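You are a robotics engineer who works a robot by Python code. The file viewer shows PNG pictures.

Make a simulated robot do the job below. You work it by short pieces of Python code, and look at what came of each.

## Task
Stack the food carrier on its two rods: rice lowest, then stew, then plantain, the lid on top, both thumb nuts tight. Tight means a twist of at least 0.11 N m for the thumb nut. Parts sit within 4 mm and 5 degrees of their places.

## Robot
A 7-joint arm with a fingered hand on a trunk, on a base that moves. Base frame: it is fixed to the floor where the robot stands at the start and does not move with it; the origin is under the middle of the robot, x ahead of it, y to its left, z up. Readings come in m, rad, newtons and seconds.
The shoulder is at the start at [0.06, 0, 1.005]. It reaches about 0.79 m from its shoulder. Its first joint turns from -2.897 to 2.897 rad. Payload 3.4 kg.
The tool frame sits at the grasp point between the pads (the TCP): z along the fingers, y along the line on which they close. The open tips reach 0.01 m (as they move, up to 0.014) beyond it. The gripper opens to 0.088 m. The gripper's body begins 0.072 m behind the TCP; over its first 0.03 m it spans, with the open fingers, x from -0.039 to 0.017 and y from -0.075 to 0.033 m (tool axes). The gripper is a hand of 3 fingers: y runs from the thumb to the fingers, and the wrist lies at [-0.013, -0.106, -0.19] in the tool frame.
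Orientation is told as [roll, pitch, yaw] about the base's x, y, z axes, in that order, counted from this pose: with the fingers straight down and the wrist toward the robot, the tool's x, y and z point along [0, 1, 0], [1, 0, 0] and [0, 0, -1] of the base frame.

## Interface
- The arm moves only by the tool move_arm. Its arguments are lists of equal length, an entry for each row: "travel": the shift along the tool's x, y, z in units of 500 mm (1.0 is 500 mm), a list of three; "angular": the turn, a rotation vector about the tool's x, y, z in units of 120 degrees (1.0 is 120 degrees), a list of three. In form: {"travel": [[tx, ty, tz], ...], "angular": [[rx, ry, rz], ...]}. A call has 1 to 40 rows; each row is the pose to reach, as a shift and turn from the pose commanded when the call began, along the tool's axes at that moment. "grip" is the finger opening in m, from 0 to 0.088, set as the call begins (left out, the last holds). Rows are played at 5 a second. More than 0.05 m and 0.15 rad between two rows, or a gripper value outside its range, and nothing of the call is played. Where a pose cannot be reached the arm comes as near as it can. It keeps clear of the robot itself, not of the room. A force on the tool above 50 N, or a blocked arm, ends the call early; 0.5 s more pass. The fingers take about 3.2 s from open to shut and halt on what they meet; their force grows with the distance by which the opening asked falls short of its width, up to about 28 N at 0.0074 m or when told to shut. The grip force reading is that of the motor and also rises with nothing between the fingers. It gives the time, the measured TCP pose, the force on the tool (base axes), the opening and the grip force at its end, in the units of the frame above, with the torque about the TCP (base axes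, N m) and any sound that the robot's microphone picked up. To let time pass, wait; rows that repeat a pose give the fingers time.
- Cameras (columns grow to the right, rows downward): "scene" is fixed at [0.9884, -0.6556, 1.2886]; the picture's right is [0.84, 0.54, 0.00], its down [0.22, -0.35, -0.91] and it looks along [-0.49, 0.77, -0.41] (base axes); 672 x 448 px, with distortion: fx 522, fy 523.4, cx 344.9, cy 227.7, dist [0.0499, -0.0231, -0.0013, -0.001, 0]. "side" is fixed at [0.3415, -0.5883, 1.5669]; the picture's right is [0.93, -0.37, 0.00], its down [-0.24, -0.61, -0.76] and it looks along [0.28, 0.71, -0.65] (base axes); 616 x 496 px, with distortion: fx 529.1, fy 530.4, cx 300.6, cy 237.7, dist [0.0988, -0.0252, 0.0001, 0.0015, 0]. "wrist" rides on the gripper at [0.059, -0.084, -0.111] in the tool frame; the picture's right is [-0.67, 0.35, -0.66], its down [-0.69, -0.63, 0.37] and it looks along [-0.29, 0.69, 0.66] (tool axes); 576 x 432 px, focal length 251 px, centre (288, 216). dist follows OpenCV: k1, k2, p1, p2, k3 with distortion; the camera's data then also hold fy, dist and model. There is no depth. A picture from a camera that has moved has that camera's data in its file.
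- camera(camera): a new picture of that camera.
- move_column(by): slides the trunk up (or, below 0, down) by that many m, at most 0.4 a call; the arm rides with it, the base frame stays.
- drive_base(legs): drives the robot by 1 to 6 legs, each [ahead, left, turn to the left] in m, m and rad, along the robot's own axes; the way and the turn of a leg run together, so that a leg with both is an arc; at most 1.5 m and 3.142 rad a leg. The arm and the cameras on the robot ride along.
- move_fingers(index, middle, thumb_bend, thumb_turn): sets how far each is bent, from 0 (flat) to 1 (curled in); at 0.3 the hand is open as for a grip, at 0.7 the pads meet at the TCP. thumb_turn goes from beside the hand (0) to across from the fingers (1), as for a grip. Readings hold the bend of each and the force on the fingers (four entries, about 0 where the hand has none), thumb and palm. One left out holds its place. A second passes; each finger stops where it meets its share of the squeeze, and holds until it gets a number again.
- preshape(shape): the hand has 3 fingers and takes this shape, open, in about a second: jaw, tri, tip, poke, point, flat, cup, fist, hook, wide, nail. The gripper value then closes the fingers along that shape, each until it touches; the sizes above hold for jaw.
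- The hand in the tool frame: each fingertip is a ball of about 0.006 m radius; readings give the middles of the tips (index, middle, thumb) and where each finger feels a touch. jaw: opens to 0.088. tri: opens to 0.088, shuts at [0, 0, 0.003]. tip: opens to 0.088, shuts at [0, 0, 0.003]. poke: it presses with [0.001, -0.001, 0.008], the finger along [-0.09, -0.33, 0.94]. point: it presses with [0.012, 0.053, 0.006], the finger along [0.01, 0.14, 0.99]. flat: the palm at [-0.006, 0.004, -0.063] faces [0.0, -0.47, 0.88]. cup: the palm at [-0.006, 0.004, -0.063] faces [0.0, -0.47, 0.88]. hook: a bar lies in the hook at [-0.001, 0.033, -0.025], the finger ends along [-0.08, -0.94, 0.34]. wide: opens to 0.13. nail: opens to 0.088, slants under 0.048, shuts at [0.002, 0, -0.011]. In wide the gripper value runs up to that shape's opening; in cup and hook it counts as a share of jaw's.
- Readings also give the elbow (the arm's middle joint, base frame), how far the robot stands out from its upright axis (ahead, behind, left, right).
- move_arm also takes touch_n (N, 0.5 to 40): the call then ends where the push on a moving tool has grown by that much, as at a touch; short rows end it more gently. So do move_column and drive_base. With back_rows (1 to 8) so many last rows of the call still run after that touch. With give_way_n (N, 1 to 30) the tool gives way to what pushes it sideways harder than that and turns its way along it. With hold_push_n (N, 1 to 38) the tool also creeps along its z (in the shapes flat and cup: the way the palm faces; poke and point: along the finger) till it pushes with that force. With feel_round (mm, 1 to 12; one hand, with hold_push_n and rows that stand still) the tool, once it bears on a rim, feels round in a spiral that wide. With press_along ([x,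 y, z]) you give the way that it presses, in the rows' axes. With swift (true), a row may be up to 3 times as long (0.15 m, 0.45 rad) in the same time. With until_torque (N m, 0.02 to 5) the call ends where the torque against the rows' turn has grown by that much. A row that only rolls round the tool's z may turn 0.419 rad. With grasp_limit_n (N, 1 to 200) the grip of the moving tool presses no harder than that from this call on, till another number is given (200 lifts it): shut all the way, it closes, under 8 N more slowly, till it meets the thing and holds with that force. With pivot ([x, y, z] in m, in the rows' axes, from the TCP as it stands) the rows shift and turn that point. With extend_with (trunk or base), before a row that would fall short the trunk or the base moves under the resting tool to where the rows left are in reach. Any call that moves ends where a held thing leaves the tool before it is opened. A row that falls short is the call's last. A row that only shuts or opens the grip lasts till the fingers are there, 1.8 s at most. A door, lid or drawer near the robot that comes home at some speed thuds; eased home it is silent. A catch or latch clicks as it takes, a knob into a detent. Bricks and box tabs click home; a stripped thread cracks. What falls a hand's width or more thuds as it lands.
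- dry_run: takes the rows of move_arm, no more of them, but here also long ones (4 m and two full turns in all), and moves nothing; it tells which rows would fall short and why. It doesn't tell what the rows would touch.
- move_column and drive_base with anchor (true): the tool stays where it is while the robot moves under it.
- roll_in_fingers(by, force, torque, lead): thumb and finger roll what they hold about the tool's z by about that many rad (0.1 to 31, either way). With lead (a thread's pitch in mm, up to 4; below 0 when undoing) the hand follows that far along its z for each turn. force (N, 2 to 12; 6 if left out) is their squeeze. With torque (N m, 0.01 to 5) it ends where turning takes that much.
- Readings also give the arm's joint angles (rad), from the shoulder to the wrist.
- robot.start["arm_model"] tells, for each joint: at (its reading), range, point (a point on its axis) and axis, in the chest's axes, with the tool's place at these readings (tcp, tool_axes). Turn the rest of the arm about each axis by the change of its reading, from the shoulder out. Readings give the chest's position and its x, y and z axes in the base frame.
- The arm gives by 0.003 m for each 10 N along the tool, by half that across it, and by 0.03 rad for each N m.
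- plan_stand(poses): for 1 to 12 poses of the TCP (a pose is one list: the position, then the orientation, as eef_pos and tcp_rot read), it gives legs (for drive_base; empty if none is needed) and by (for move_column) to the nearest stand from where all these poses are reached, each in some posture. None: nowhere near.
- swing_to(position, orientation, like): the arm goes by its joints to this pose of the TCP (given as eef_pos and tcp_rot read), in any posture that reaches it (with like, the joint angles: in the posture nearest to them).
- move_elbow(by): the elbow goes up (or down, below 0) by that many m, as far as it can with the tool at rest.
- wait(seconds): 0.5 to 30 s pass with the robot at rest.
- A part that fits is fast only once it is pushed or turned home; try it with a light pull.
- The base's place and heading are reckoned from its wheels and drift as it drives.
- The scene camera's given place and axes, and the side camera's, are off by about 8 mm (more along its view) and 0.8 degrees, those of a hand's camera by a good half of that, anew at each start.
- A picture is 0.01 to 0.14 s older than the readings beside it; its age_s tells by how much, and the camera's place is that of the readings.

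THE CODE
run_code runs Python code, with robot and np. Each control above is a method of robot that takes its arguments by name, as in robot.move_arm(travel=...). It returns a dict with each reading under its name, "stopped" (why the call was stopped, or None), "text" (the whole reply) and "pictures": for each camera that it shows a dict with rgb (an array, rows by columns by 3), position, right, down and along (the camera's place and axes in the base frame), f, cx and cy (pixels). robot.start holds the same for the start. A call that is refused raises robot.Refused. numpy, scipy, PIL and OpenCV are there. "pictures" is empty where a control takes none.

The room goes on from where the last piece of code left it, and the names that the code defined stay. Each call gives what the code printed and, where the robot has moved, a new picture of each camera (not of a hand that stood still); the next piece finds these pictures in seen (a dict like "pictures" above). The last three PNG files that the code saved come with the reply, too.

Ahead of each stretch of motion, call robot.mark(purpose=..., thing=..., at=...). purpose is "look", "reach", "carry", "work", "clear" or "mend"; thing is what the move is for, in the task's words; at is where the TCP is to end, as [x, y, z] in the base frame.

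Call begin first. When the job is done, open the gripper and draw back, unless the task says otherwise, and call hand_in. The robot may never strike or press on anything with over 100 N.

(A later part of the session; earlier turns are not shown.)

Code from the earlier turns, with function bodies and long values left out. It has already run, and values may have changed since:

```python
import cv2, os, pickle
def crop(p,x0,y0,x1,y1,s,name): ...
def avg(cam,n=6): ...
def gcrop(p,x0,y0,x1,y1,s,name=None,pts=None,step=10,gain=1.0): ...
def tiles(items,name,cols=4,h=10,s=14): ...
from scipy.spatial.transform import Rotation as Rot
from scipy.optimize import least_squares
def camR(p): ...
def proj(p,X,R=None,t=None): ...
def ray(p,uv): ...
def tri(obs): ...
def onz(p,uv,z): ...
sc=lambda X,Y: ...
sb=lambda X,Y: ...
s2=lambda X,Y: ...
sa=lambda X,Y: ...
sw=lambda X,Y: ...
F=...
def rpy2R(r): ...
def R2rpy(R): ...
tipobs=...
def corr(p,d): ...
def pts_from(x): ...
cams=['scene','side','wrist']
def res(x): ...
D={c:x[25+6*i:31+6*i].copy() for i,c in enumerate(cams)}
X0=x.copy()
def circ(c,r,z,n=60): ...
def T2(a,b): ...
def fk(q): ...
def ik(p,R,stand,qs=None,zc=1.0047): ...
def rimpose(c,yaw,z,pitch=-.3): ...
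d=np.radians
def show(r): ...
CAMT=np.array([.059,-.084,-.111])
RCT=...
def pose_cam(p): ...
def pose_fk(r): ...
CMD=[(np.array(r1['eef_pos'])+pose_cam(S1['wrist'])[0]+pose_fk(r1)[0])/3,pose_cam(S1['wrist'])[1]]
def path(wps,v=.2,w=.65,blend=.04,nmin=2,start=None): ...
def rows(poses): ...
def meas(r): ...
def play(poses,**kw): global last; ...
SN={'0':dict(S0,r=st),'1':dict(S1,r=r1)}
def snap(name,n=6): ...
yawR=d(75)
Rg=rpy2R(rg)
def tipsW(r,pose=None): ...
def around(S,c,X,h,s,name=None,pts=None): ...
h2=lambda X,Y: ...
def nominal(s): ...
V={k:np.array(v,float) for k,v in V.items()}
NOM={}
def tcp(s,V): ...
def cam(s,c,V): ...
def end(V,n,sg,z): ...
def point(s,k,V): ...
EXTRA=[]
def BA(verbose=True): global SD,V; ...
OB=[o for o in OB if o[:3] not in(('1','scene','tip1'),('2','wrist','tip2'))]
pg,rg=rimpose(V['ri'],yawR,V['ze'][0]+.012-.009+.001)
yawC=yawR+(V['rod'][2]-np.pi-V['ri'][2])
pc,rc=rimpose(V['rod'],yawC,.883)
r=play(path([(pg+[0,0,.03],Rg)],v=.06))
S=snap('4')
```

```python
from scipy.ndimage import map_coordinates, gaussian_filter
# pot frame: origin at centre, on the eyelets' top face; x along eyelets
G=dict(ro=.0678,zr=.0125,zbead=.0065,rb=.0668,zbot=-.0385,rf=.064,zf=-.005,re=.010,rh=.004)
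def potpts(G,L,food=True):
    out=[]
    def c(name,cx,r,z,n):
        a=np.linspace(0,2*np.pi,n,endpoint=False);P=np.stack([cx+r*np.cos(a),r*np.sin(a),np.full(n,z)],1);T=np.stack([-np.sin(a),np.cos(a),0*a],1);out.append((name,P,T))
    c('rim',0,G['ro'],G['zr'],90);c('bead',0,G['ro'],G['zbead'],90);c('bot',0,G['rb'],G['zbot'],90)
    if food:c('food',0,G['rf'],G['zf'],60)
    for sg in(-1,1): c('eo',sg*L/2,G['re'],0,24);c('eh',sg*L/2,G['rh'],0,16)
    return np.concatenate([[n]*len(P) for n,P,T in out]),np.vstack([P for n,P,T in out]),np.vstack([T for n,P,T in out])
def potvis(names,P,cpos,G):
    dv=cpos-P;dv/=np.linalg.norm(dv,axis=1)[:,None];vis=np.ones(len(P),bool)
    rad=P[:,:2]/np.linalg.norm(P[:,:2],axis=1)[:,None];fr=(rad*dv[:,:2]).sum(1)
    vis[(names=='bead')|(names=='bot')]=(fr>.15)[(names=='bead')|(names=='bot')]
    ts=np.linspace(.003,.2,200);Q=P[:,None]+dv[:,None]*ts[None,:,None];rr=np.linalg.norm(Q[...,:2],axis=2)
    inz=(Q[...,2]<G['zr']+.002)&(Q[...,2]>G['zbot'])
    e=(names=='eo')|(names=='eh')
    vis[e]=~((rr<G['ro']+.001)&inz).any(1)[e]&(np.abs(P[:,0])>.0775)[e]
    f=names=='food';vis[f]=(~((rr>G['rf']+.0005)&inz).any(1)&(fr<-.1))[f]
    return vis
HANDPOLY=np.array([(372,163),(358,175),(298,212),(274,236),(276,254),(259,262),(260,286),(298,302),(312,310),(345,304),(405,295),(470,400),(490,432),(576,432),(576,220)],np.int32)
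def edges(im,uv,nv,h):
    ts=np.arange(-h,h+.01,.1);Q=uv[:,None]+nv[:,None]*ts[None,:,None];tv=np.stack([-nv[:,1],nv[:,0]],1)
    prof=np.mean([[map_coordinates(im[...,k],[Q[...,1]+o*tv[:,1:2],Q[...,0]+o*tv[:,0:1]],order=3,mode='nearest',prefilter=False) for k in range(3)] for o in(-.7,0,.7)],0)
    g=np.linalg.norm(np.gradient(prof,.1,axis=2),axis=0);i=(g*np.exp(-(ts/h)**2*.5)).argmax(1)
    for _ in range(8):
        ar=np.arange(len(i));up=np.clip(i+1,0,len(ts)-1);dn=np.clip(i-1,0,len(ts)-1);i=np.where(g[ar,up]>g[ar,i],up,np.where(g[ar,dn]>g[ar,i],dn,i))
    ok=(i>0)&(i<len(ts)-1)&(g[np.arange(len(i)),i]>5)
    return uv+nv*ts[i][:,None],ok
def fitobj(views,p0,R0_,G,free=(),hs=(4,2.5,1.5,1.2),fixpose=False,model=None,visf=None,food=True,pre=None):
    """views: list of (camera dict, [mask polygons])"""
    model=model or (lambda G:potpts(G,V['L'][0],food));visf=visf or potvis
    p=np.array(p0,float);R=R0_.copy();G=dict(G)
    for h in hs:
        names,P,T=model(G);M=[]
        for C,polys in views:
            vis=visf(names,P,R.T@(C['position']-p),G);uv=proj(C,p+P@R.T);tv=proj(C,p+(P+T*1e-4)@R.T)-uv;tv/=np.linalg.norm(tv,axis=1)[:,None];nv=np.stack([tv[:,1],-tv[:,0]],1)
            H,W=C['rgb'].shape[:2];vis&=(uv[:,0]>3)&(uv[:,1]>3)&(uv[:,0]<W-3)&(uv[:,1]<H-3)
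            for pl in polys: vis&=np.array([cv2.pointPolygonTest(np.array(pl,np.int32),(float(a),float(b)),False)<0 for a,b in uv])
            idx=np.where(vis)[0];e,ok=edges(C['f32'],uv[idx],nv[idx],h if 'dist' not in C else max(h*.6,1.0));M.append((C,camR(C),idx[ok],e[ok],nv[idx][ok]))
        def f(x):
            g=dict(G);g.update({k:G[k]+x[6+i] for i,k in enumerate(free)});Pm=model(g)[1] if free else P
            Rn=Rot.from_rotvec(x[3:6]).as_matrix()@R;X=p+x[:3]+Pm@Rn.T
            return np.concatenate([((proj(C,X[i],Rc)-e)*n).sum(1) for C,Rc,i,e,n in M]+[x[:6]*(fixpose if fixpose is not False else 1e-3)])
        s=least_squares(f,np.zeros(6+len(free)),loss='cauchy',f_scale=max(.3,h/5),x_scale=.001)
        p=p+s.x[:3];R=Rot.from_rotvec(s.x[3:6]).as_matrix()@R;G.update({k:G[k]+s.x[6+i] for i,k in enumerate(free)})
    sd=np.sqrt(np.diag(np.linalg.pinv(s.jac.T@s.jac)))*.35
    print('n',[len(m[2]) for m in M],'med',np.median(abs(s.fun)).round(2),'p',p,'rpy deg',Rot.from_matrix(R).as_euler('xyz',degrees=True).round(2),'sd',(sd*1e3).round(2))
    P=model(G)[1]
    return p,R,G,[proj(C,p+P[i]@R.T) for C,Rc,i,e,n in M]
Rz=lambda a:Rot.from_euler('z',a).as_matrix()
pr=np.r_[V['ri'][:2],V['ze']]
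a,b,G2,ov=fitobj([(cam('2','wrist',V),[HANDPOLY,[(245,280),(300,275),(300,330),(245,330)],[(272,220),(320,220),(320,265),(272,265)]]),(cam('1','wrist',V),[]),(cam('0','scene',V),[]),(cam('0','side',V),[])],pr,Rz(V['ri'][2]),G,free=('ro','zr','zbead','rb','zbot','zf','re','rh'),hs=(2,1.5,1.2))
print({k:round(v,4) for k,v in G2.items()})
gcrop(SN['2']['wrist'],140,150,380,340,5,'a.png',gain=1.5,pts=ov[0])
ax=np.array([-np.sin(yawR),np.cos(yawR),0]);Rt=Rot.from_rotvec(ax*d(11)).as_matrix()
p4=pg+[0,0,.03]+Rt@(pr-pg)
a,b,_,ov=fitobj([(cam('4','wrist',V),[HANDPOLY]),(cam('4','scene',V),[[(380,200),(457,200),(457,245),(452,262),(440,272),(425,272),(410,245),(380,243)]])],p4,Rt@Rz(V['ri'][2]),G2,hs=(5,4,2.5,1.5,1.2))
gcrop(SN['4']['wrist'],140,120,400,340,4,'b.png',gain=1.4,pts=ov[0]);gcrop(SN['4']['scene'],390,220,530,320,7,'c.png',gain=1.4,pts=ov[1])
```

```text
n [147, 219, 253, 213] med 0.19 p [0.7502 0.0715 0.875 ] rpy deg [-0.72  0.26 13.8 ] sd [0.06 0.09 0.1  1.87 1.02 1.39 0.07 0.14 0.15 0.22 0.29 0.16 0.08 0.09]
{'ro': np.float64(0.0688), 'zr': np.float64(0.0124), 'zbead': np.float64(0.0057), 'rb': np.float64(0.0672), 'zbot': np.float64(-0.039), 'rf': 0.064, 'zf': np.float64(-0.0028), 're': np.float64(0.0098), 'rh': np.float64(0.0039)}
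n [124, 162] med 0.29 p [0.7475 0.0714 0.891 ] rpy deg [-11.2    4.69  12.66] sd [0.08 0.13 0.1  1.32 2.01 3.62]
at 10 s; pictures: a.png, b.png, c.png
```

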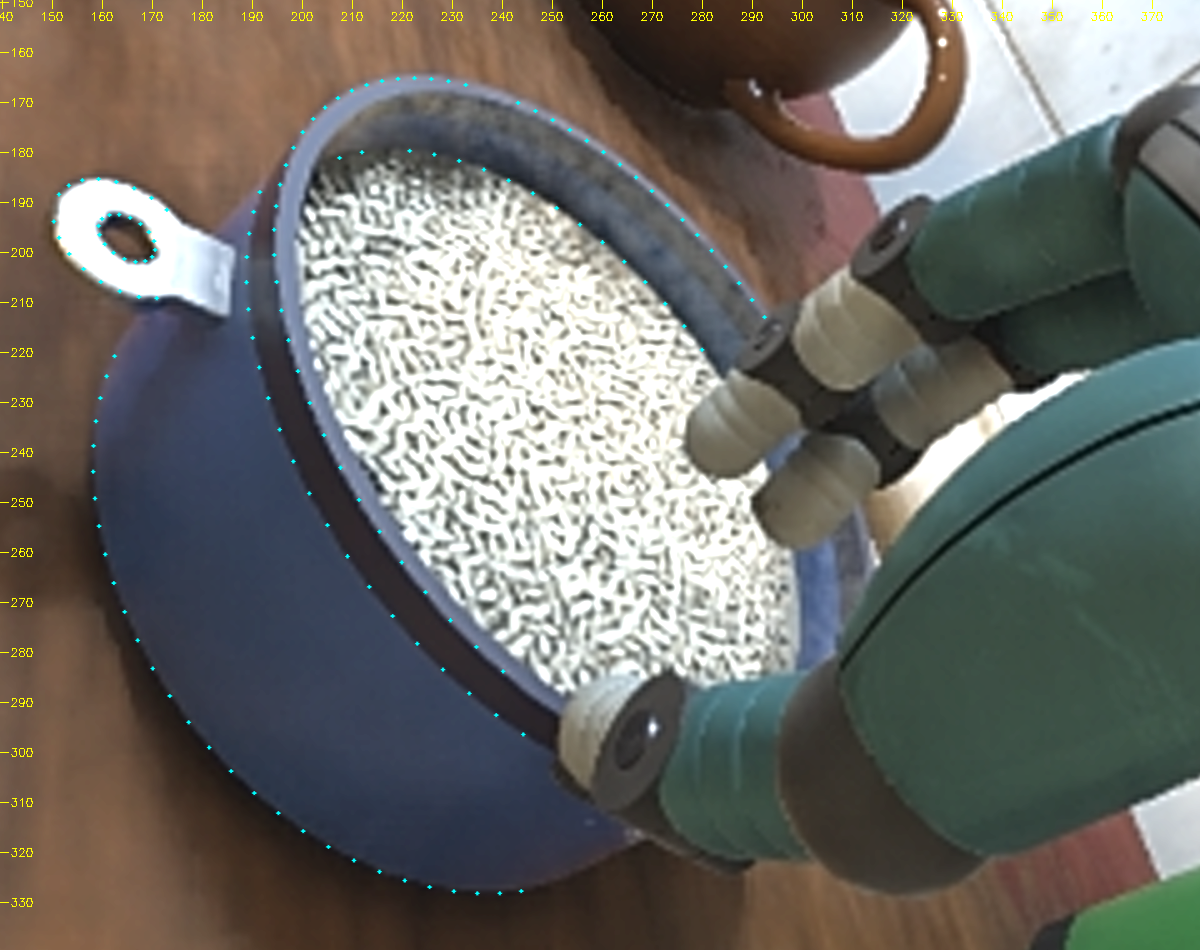

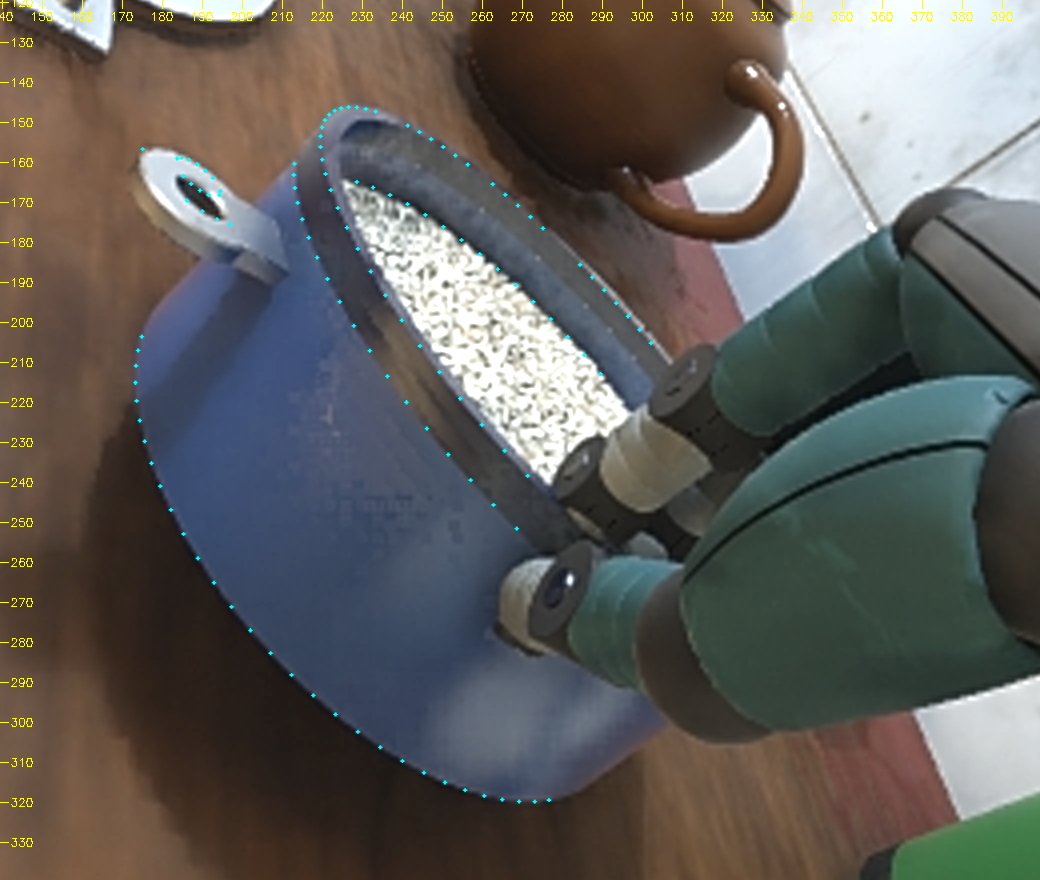

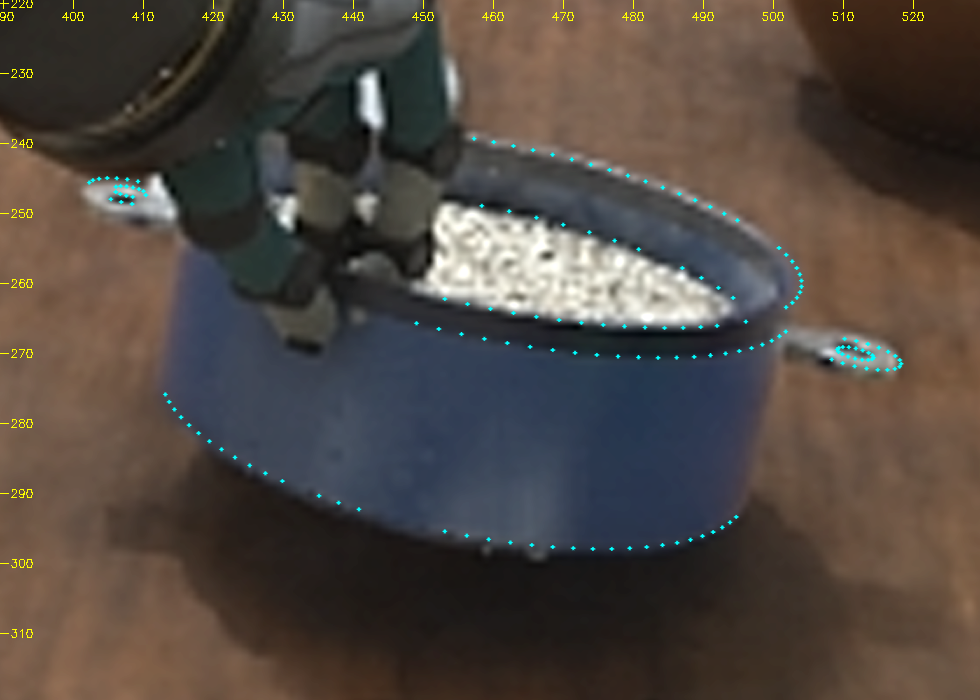

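```python
G=G2
def inhand(s,p,R):
    tp,tR=tcp(s,V);return tR.T@(p-tp),tR.T@R
def incmd(s,p,R):
    tp,tR=SN[s]['cmd'];return tR.T@(p-tp),tR.T@R
H=incmd('4',a,b);print(inhand('4',a,b))
def hand_for(p,R,H):
    tR=R@H[1].T;return np.array(p)-tR@H[0],tR
cx,cy,ca=V['rod'];ca-=np.pi;a0=V['ri'][2]
wps=[hand_for([.748,.071,.95],Rz(a0),H),hand_for([.735,.08,1.085],Rz(a0-d(28)),H),hand_for([(cx+.735)/2,(cy+.08)/2,1.09],Rz((a0-d(28)+ca)/2),H),hand_for([cx,cy,1.08],Rz(ca),H)]
pp=path(wps,v=.14,w=.5,blend=.03);print(len(pp),[R2rpy(w[1]) for w in wps])
t=robot.dry_run(**rows(pp))['text'];print(t)
if t.startswith('every row'):
    r=play(pp);S=snap('5')
    a,b,_,ov=fitobj([(cam('5','wrist',V),[HANDPOLY]),(cam('5','scene',V),[])],[cx,cy,1.08],Rz(ca),G,hs=(5,4,2.5,1.5,1.2))
    print(inhand('5',a,b))
    rods=np.array([point('5',k,V) for k in('rodN_top','rodF_top','rodN_bot','rodF_bot')])
    gcrop(S['wrist'],0,80,400,432,3,'a.png',gain=1.3,pts=np.vstack([ov[0],proj(cam('5','wrist',V),rods)]),step=20);gcrop(S['scene'],360,60,500,200,7,'b.png',gain=1.4,pts=ov[1]);gcrop(S['scene'],380,190,540,330,6,'c.png',gain=1.4)
```

```text
(array([0.0047, 0.0567, 0.036 ]), array([[-0.8832,  0.4686,  0.0195],
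       [ 0.4184,  0.7685,  0.484 ],
       [ 0.2118,  0.4356, -0.8749]]))
20 [array([ 0.022 , -0.5108,  1.3083]), array([ 0.022 , -0.5108,  0.8196]), array([ 0.022 , -0.5108,  0.3115]), array([ 0.022 , -0.5108, -0.1966])]
every row is in reach
fingertips at the last pose, as now bent (base frame): [[0.547, 0.261, 1.082], [0.546, 0.249, 1.082], [0.538, 0.259, 1.079]]
stopped None; clock 16.5; eef_pos [0.5406, 0.2584, 1.0835]; tcp_rot [0.029, -0.509, -0.196]; ft_force [-0.4, -0.9, -4.1]; wrist_torque [0.09, 0.28, -0.04]; gripper_width 0.0; gripper_force 28.0; bend [0.7, 0.7, 0.7, 1.0]; finger forces [23.8, 13.3, 0.0, 0.0, 33.9, 0.0]; joint angles [-1.799, 1.696, -2.269, 2.023, 1.119, 1.117, 0.23]; chest position [0.1771, -0.0283, 1.0068]; {'touch': [[0.0055, 0.0056, -0.0039], [-0.0123, 0.0028, 0.002], [0.0012, -0.003, 0.0029]], "joints allow a turn about the tool's z of": [2.269, -0.349]}
cmd [0.5402 0.2569 1.0843] [ 0.022  -0.5108 -0.1966] fk [0.5414 0.257  1.0833] 
n [111, 171] med 0.24 p [0.6046 0.2483 1.0783] rpy deg [ -3.12  -2.3  -77.7 ] sd [0.19 0.13 0.06 1.46 1.13 4.63]
(array([0.0024, 0.0536, 0.0362]), array([[-0.9204,  0.382 ,  0.083 ],
       [ 0.3677,  0.7739,  0.5157],
       [ 0.1328,  0.5051, -0.8528]]))
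at 16 s; pictures: scene, wrist, side, a.png, b.png, c.png
```

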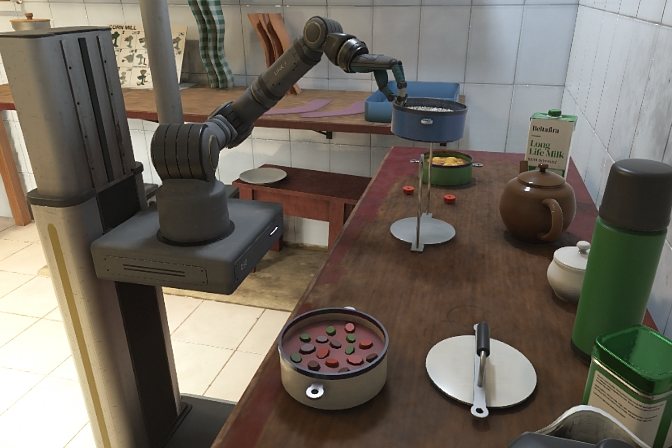

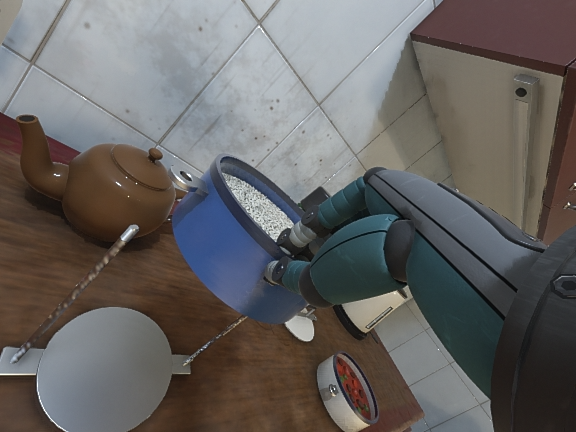

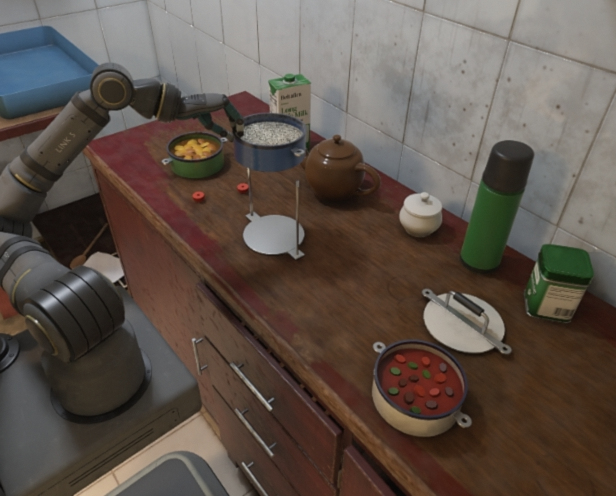

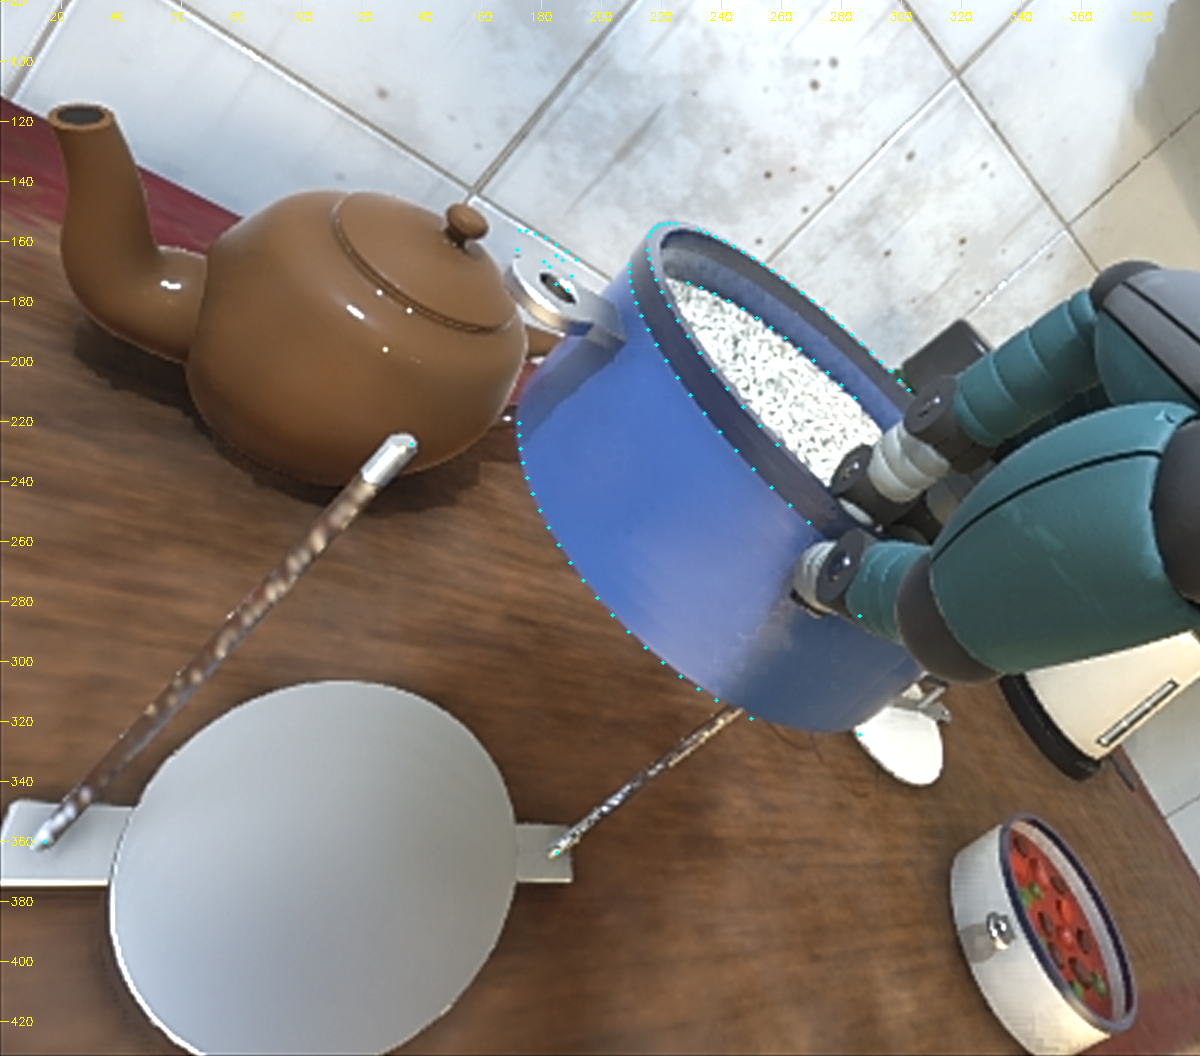

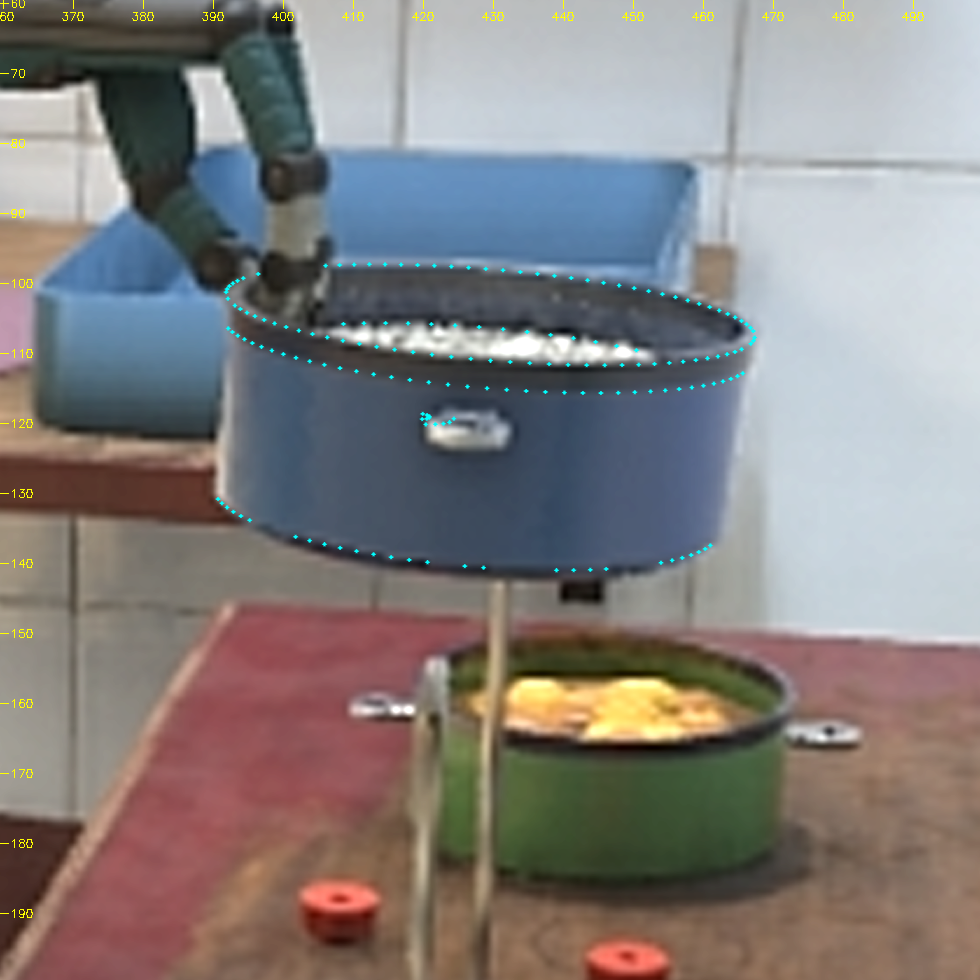

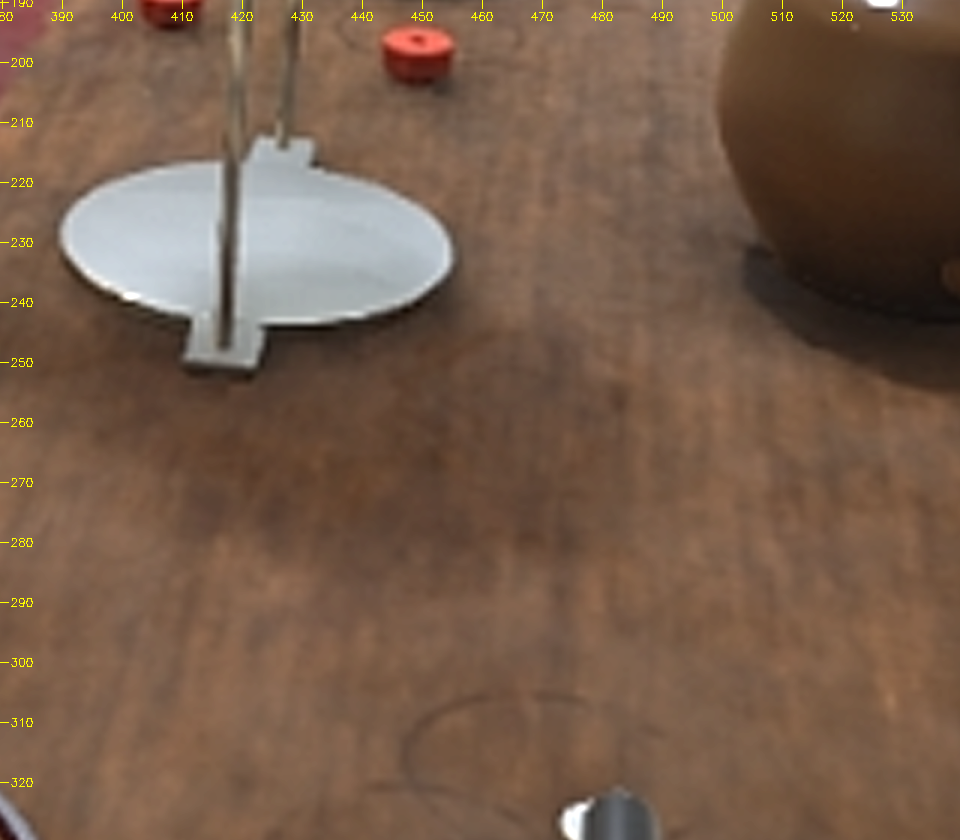

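```python
print(last['elbow'])
its=[]
for s,k in(('5','rodF_top'),('5','rodF_bot'),('5','rodN_bot'),('4','rodN_bot'),('4','rodF_bot'),('3','rodN_bot'),('3','li2'),('4','li2'),('5','st2'),('3','ri1'),('4','nutB')):
    uv=proj(cam(s,'wrist',V),point(s,k,V));its.append((SN[s]['wrist'],*uv));print(s,k,uv.round(1))
its+=[(SN['5']['wrist'],185.5,175.5),(SN['5']['scene'],426.3,120),(SN['5']['side'],298.5,152),(SN['5']['side'],297,180)]
tiles(its,'a.png',cols=5,h=11,s=12)
gcrop(SN['5']['side'],210,95,330,205,8,'b.png',gain=1.3)
gcrop(SN['5']['wrist'],110,150,220,250,10,'c.png')
```

```text
[0.1232, 0.2245, 0.9974]
5 rodF_top [136.8 227.6]
5 rodF_bot [ 14.6 360.1]
5 rodN_bot [185.2 363.7]
4 rodN_bot [156.1 119.2]
4 rodF_bot [164.4  49.6]
3 rodN_bot [172.5  98.2]
3 li2 [329.9 374.4]
4 li2 [298.5 384.6]
5 st2 [333.7 390. ]
3 ri1 [201.2 160.8]
4 nutB [192.8  40.4]
at 16 s; pictures: a.png, b.png, c.png
```

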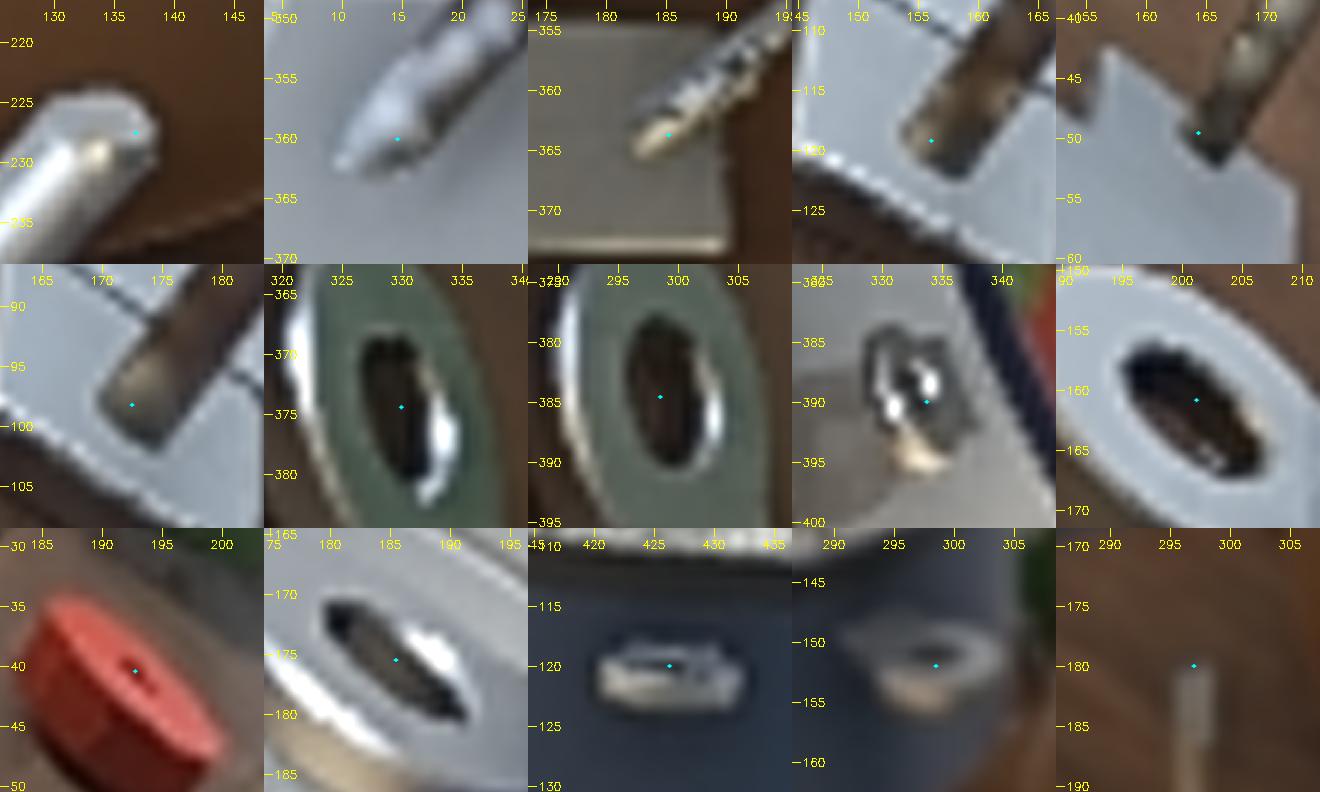

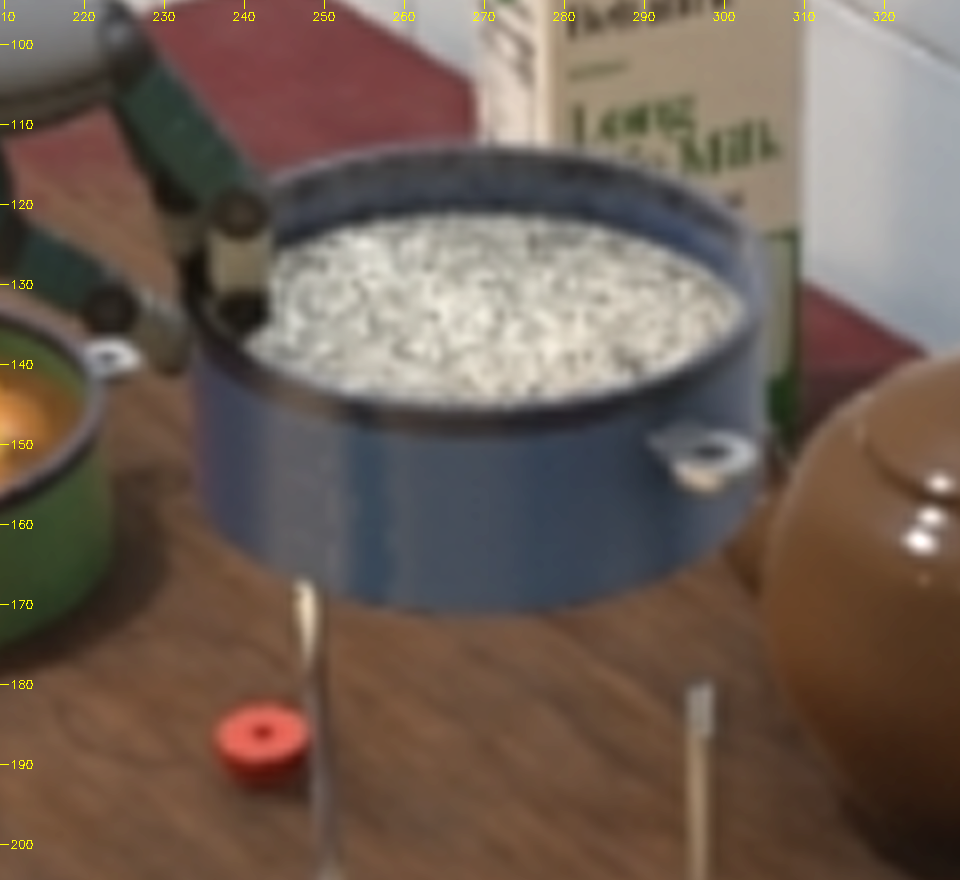

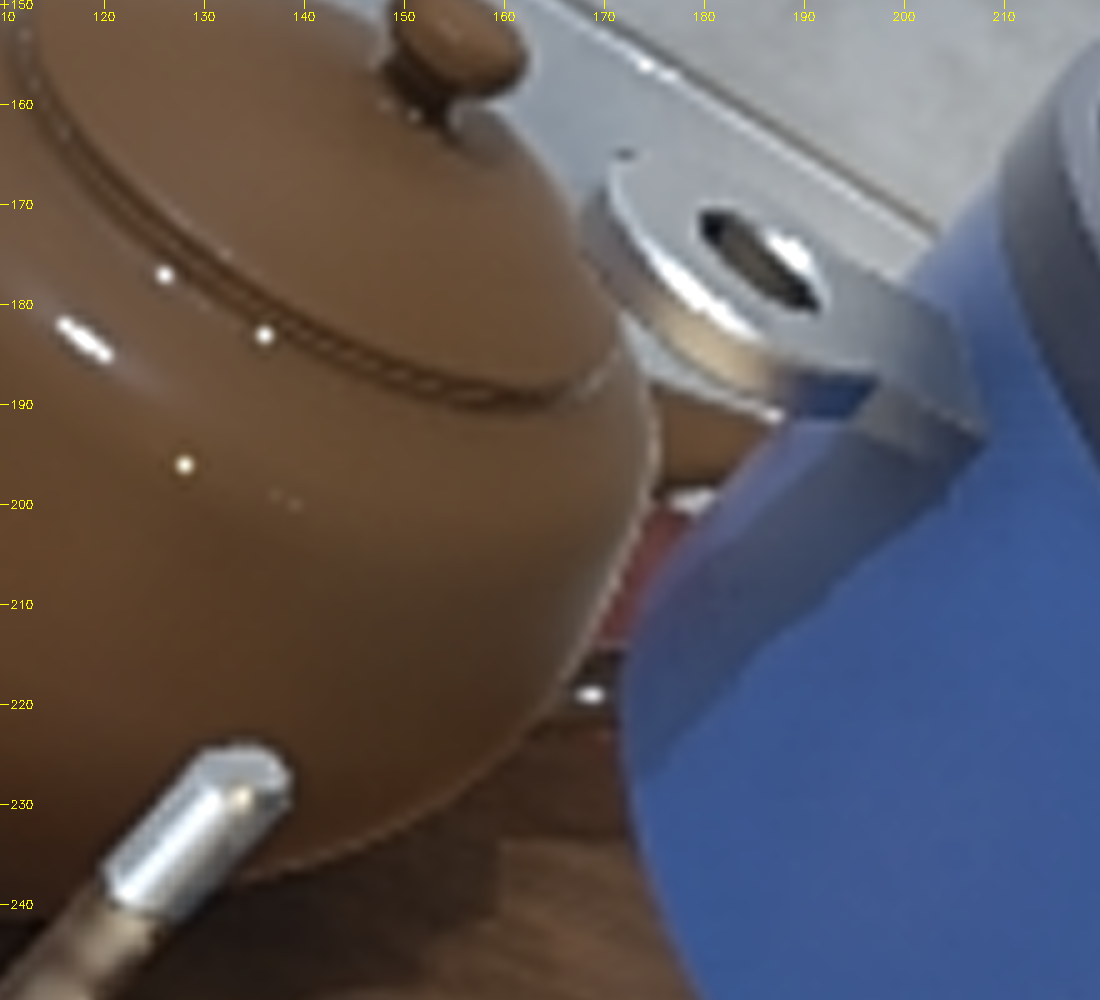

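```python
OB+=[('5','wrist','rodF_top',(135.3,226.8),.4),('5','wrist','rodF_bot',(14.2,359.6),.7),('5','wrist','rodN_bot',(184.4,363.2),.5),('4','wrist','rodN_bot',(156.9,119.6),.5),('4','wrist','rodF_bot',(165.2,49.9),.5),('3','wrist','rodN_bot',(173.0,98.8),.5),('3','wrist','li2',(330.2,374.9),.5),('4','wrist','li2',(299.5,384.2),.5),('5','wrist','st2',(332.6,388.6),.7),('3','wrist','ri1',(201.2,161.3),.7),('4','wrist','nutB',(193.0,40.5),.4)]
BA()
def fitobj(views,p0,R0_,G,pts=(),hs=(3,2,1.5,1.2),model=None,visf=None,food=True,use=('rim','bead','bot','food')):
    """pts: (view index, point in the part's frame, pixel, weight)"""
    model=model or (lambda G:potpts(G,V['L'][0],food));visf=visf or potvis
    p=np.array(p0,float);R=R0_.copy();names,P,T=model(G)
    for h in hs:
        M=[]
        for C,polys in views:
            vis=visf(names,P,R.T@(C['position']-p),G)&np.isin(names,use);uv=proj(C,p+P@R.T);tv=proj(C,p+(P+T*1e-4)@R.T)-uv;tv/=np.linalg.norm(tv,axis=1)[:,None];nv=np.stack([tv[:,1],-tv[:,0]],1)
            H_,W=C['rgb'].shape[:2];vis&=(uv[:,0]>3)&(uv[:,1]>3)&(uv[:,0]<W-3)&(uv[:,1]<H_-3)
            for pl in polys: vis&=np.array([cv2.pointPolygonTest(np.array(pl,np.int32),(float(a),float(b)),False)<0 for a,b in uv])
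            idx=np.where(vis)[0]
            if len(idx)==0: M.append((C,camR(C),idx,np.zeros((0,2)),np.zeros((0,2))));continue
            e,ok=edges(C['f32'],uv[idx],nv[idx],h if 'dist' not in C else max(h*.6,1.0));M.append((C,camR(C),idx[ok],e[ok],nv[idx][ok]))
        def f(x):
            Rn=Rot.from_rotvec(x[3:6]).as_matrix()@R;X=p+x[:3]+P@Rn.T
            e=np.concatenate([((proj(C,X[i],Rc)-e)*n).sum(1) for C,Rc,i,e,n in M if len(i)]);c=max(.3,h/5)
            e=np.sign(e)*c*np.sqrt(np.log1p((e/c)**2))
            return np.concatenate([e,x*1e-3]+[(proj(M[k][0],p+x[:3]+Rn@np.array(q),M[k][1])-uv)*w for k,q,uv,w in pts])
        s=least_squares(f,np.zeros(6),x_scale=.001)
        p=p+s.x[:3];R=Rot.from_rotvec(s.x[3:6]).as_matrix()@R
    print('n',[len(m[2]) for m in M],'med',np.median(abs(s.fun)).round(2),'p',p,'rpy deg',Rot.from_matrix(R).as_euler('xyz',degrees=True).round(2),'pt res',[(proj(views[k][0],p+R@np.array(q))-uv).round(2).tolist() for k,q,uv,w in pts])
    E=np.array([[V['L'][0]/2,0,0],[-V['L'][0]/2,0,0]])
    return p,R,[proj(C,p+np.vstack([P[i],E])@R.T) for C,Rc,i,e,n in M]
def report(p,R):
    for n,sg in(('N',1),('F',-1)): print(n,'eyelet - rod tip mm',((p+R@[sg*V['L'][0]/2,0,0]-point('0','rod%s_top'%n,V))*1000).round(2))
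EN=[V['L'][0]/2,0,0];EF=[-V['L'][0]/2,0,0]
def views(s,m1=(),m2=(),m0=None): return [(cam(s,'wrist',V),[HANDPOLY] if m0 is None else m0),(cam(s,'scene',V),list(m1)),(cam(s,'side',V),list(m2))]
box=lambda x0,y0,x1,y1:[(x0,y0),(x1,y0),(x1,y1),(x0,y1)]
cx,cy,ca=V['rod'];ca-=np.pi
a,b,ov=fitobj(views('5',[box(380,80,408,106)],[box(220,100,245,140)]),a,b@Rz(d(5)),G,pts=[(0,EF,(185.9,175.1),3),(1,EN,(426.3,119.8),3),(2,EN,(298.3,151.0),3)])
report(a,b);print(np.degrees(ca),inhand('5',a,b))
gcrop(SN['5']['wrist'],140,120,400,340,4,'a.png',gain=1.2,pts=ov[0]);gcrop(SN['5']['scene'],375,80,485,170,8,'b.png',gain=1.3,pts=ov[1]);gcrop(SN['5']['side'],210,95,330,205,8,'c.png',gain=1.3,pts=ov[2])
```

```text
chi2 52.54386373733565 188
L [0.1662] [0.3]
ze [0.8753] [0.5]
zl [0.8439] [0.7]
zb [0.8389] [0.5]
zt [1.0205] [0.5]
zn [0.8468] [0.7]
rod [0.6078 0.2478 1.8725] [0.6 0.6 2.3]
ri [0.7509 0.0715 0.2356] [0.4 0.5 3. ]
st [ 0.6895 -0.2067  1.8958] [0.6 0.6 2.6]
pl [0.5175 0.584  0.3266] [1.2 1.6 7.7]
li [ 0.848  -0.1041  1.8904] [0.6 0.6 3.3]
nutA [0.4859 0.4329] [1.  1.5]
nutB [0.5922 0.4301] [0.9 1.5]
scene [ 0.0029  0.0026 -0.0004 -0.0022  0.0042  0.0097] [1.6 0.8 1.7 0.9 1.8 1.4]
side [ 0.0027 -0.0016 -0.0061  0.0065 -0.0027 -0.0101] [1.7 1.4 1.8 1.3 1.7 1.5]
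wrist [ 0.0003 -0.002   0.0002 -0.0065 -0.0042 -0.0055] [0.3 0.4 0.6 1.5 1.5 1.3]
T2 [ 0.0007  0.0002  0.0001  0.0002 -0.0001  0.0005] [0.4 0.4 0.4 0.9 0.9 0.8]
T0 [-0.0013  0.0003  0.0001  0.0004 -0.0007  0.0017] [0.9 1.  0.5 0.9 0.9 1.8]
T1 [-0.0003  0.     -0.0002 -0.0008  0.0009 -0.0005] [0.4 0.5 0.4 0.9 0.9 0.9]
T5 [-0.0001 -0.0002  0.0004 -0.      0.     -0.0005] [0.5 0.5 0.5 0.9 1.  0.9]
T3 [-0.      0.0002 -0.     -0.      0.      0.0002] [0.4 0.4 0.4 1.  1.  0.9]
T4 [-0.0003 -0.0002 -0.0003 -0.0001  0.0001 -0.    ] [0.4 0.4 0.4 0.9 1.  0.9]
n [103, 136, 140] med 0.25 p [0.6061 0.2486 1.0782] rpy deg [ -3.09  -1.53 -69.4 ] pt res [[-0.13, 0.23], [-0.27, 0.23], [-0.13, -0.18]]
N eyelet - rod tip mm [ 2.8   2.34 59.92]
F eyelet - rod tip mm [-6.28 -0.84 55.47]
-72.71151551849705 (array([0.0033, 0.0546, 0.0374]), array([[-0.8556,  0.5121,  0.0757],
       [ 0.4736,  0.7153,  0.5139],
       [ 0.2091,  0.4755, -0.8545]]))
at 16 s; pictures: a.png, b.png, c.png
```

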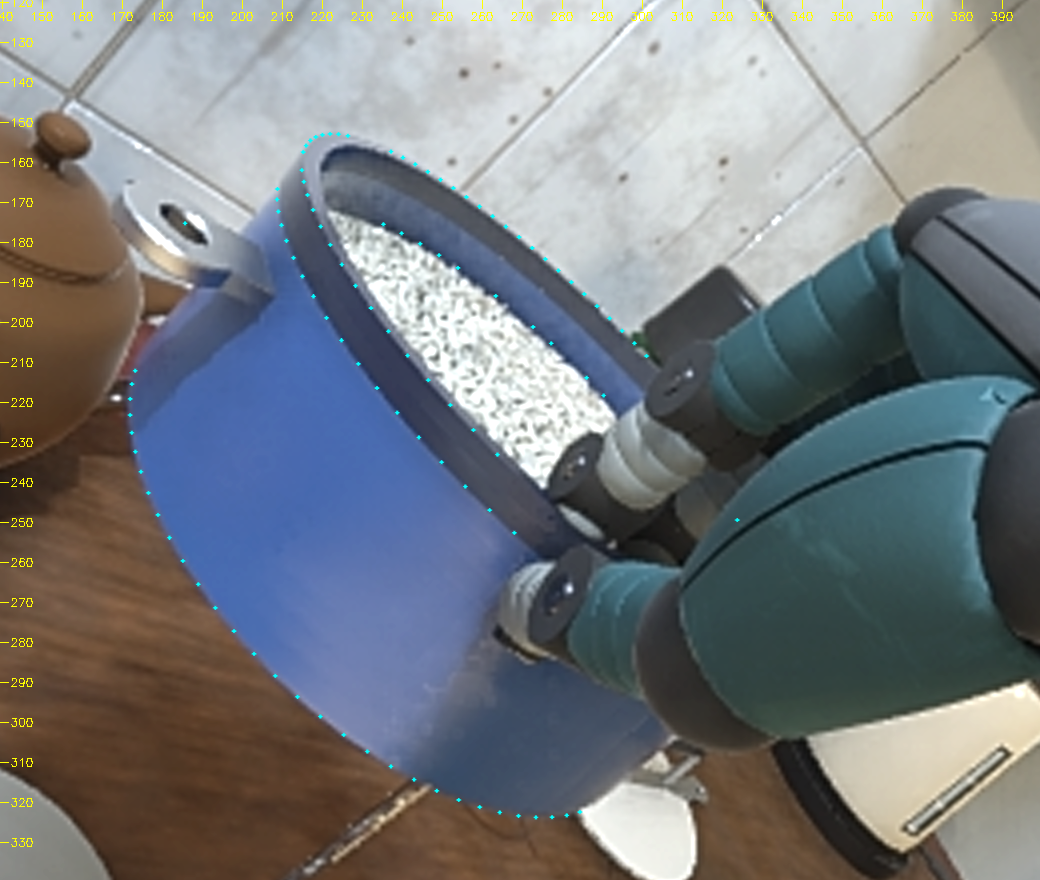

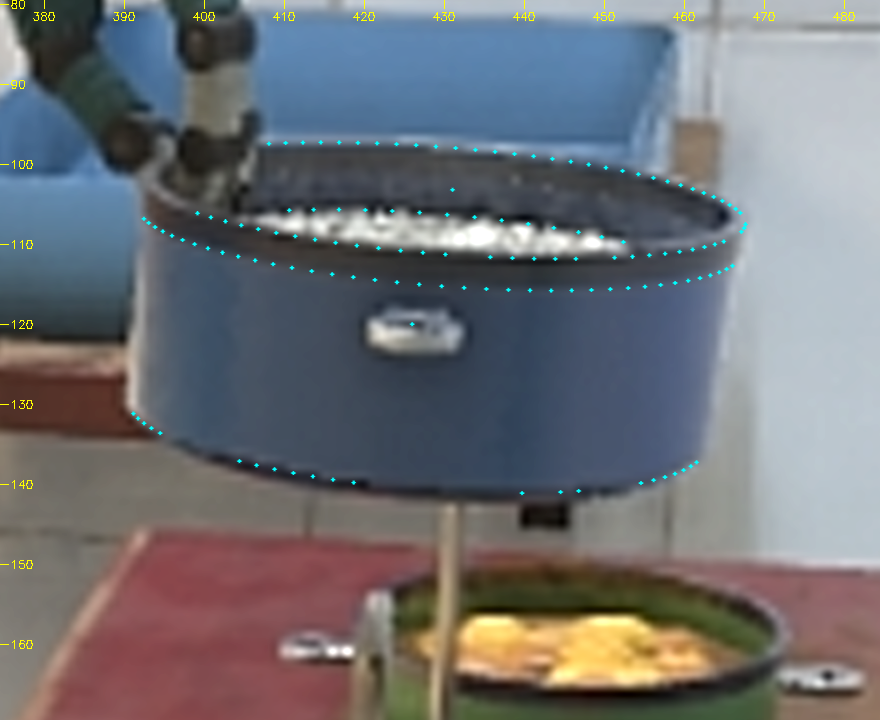

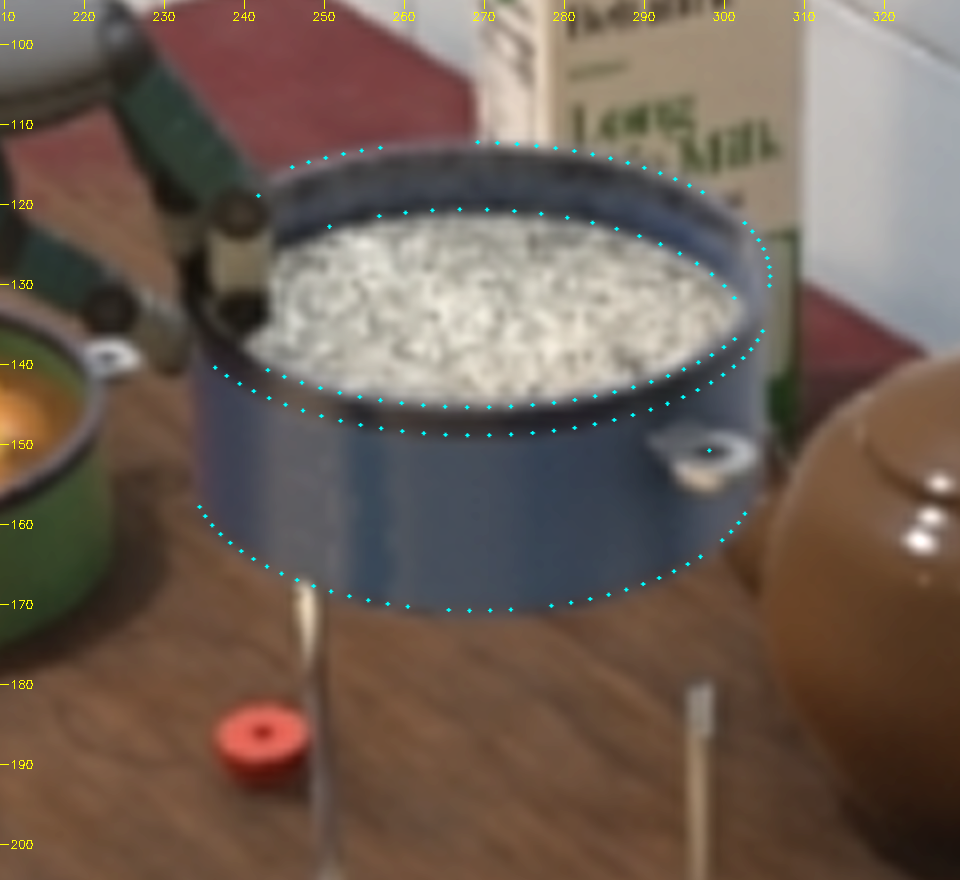

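```python
H=incmd('5',a,b)
r=play(path([hand_for([cx,cy,1.031],Rz(ca),H)],v=.06));S=snap('6');print(r['elbow'])
def look(s,p,R,extra=()):
    vs=views(s);its=[]
    for k,q in((0,EF),(1,EN),(2,EN)):
        uv=proj(vs[k][0],p+R@np.array(q));its.append((vs[k][0],*uv));print('eyelet',k,uv.round(1))
    for k,n in((0,'rodF_top'),(1,'rodN_top'),(2,'rodN_top')):
        uv=proj(vs[k][0],point(s,n,V));its.append((vs[k][0],*uv));print(n,k,uv.round(1))
    tiles(its,'a.png',cols=3,h=14,s=15)
look('6',np.array([cx,cy,1.031]),Rz(ca))
gcrop(S['wrist'],140,120,400,340,4,'b.png',gain=1.2,pts=ov[0])
```

```text
stopped None; clock 18.5; eef_pos [0.5426, 0.261, 1.0345]; tcp_rot [0.077, -0.541, -0.282]; ft_force [0.3, -0.4, -4.7]; wrist_torque [0.03, 0.29, -0.02]; gripper_width 0.0; gripper_force 28.0; bend [0.69, 0.7, 0.7, 1.0]; finger forces [22.6, 7.9, 0.1, 0.0, 31.1, 0.0]; joint angles [-1.911, 1.747, -2.105, 2.096, 1.052, 0.993, 0.44]; chest position [0.1773, -0.029, 1.0044]; {'touch': [[0.0058, 0.005, -0.0048], [-0.0105, 0.0023, 0.0022], [0.0009, -0.0038, 0.0039]], "joints allow a turn about the tool's z of": [2.443, 0.0]}
cmd [0.5423 0.2596 1.0348] [ 0.0818 -0.5417 -0.2837] fk [0.5432 0.2592 1.0346] 
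[0.0989, 0.2112, 0.9755]
eyelet 0 [186. 174.]
eyelet 1 [422.3 148.5]
eyelet 2 [297.1 175.3]
rodF_top 0 [175.5 186.3]
rodN_top 1 [422.  154.3]
rodN_top 2 [297.1 180.1]
at 18 s; pictures: scene, wrist, side, a.png, b.png
```

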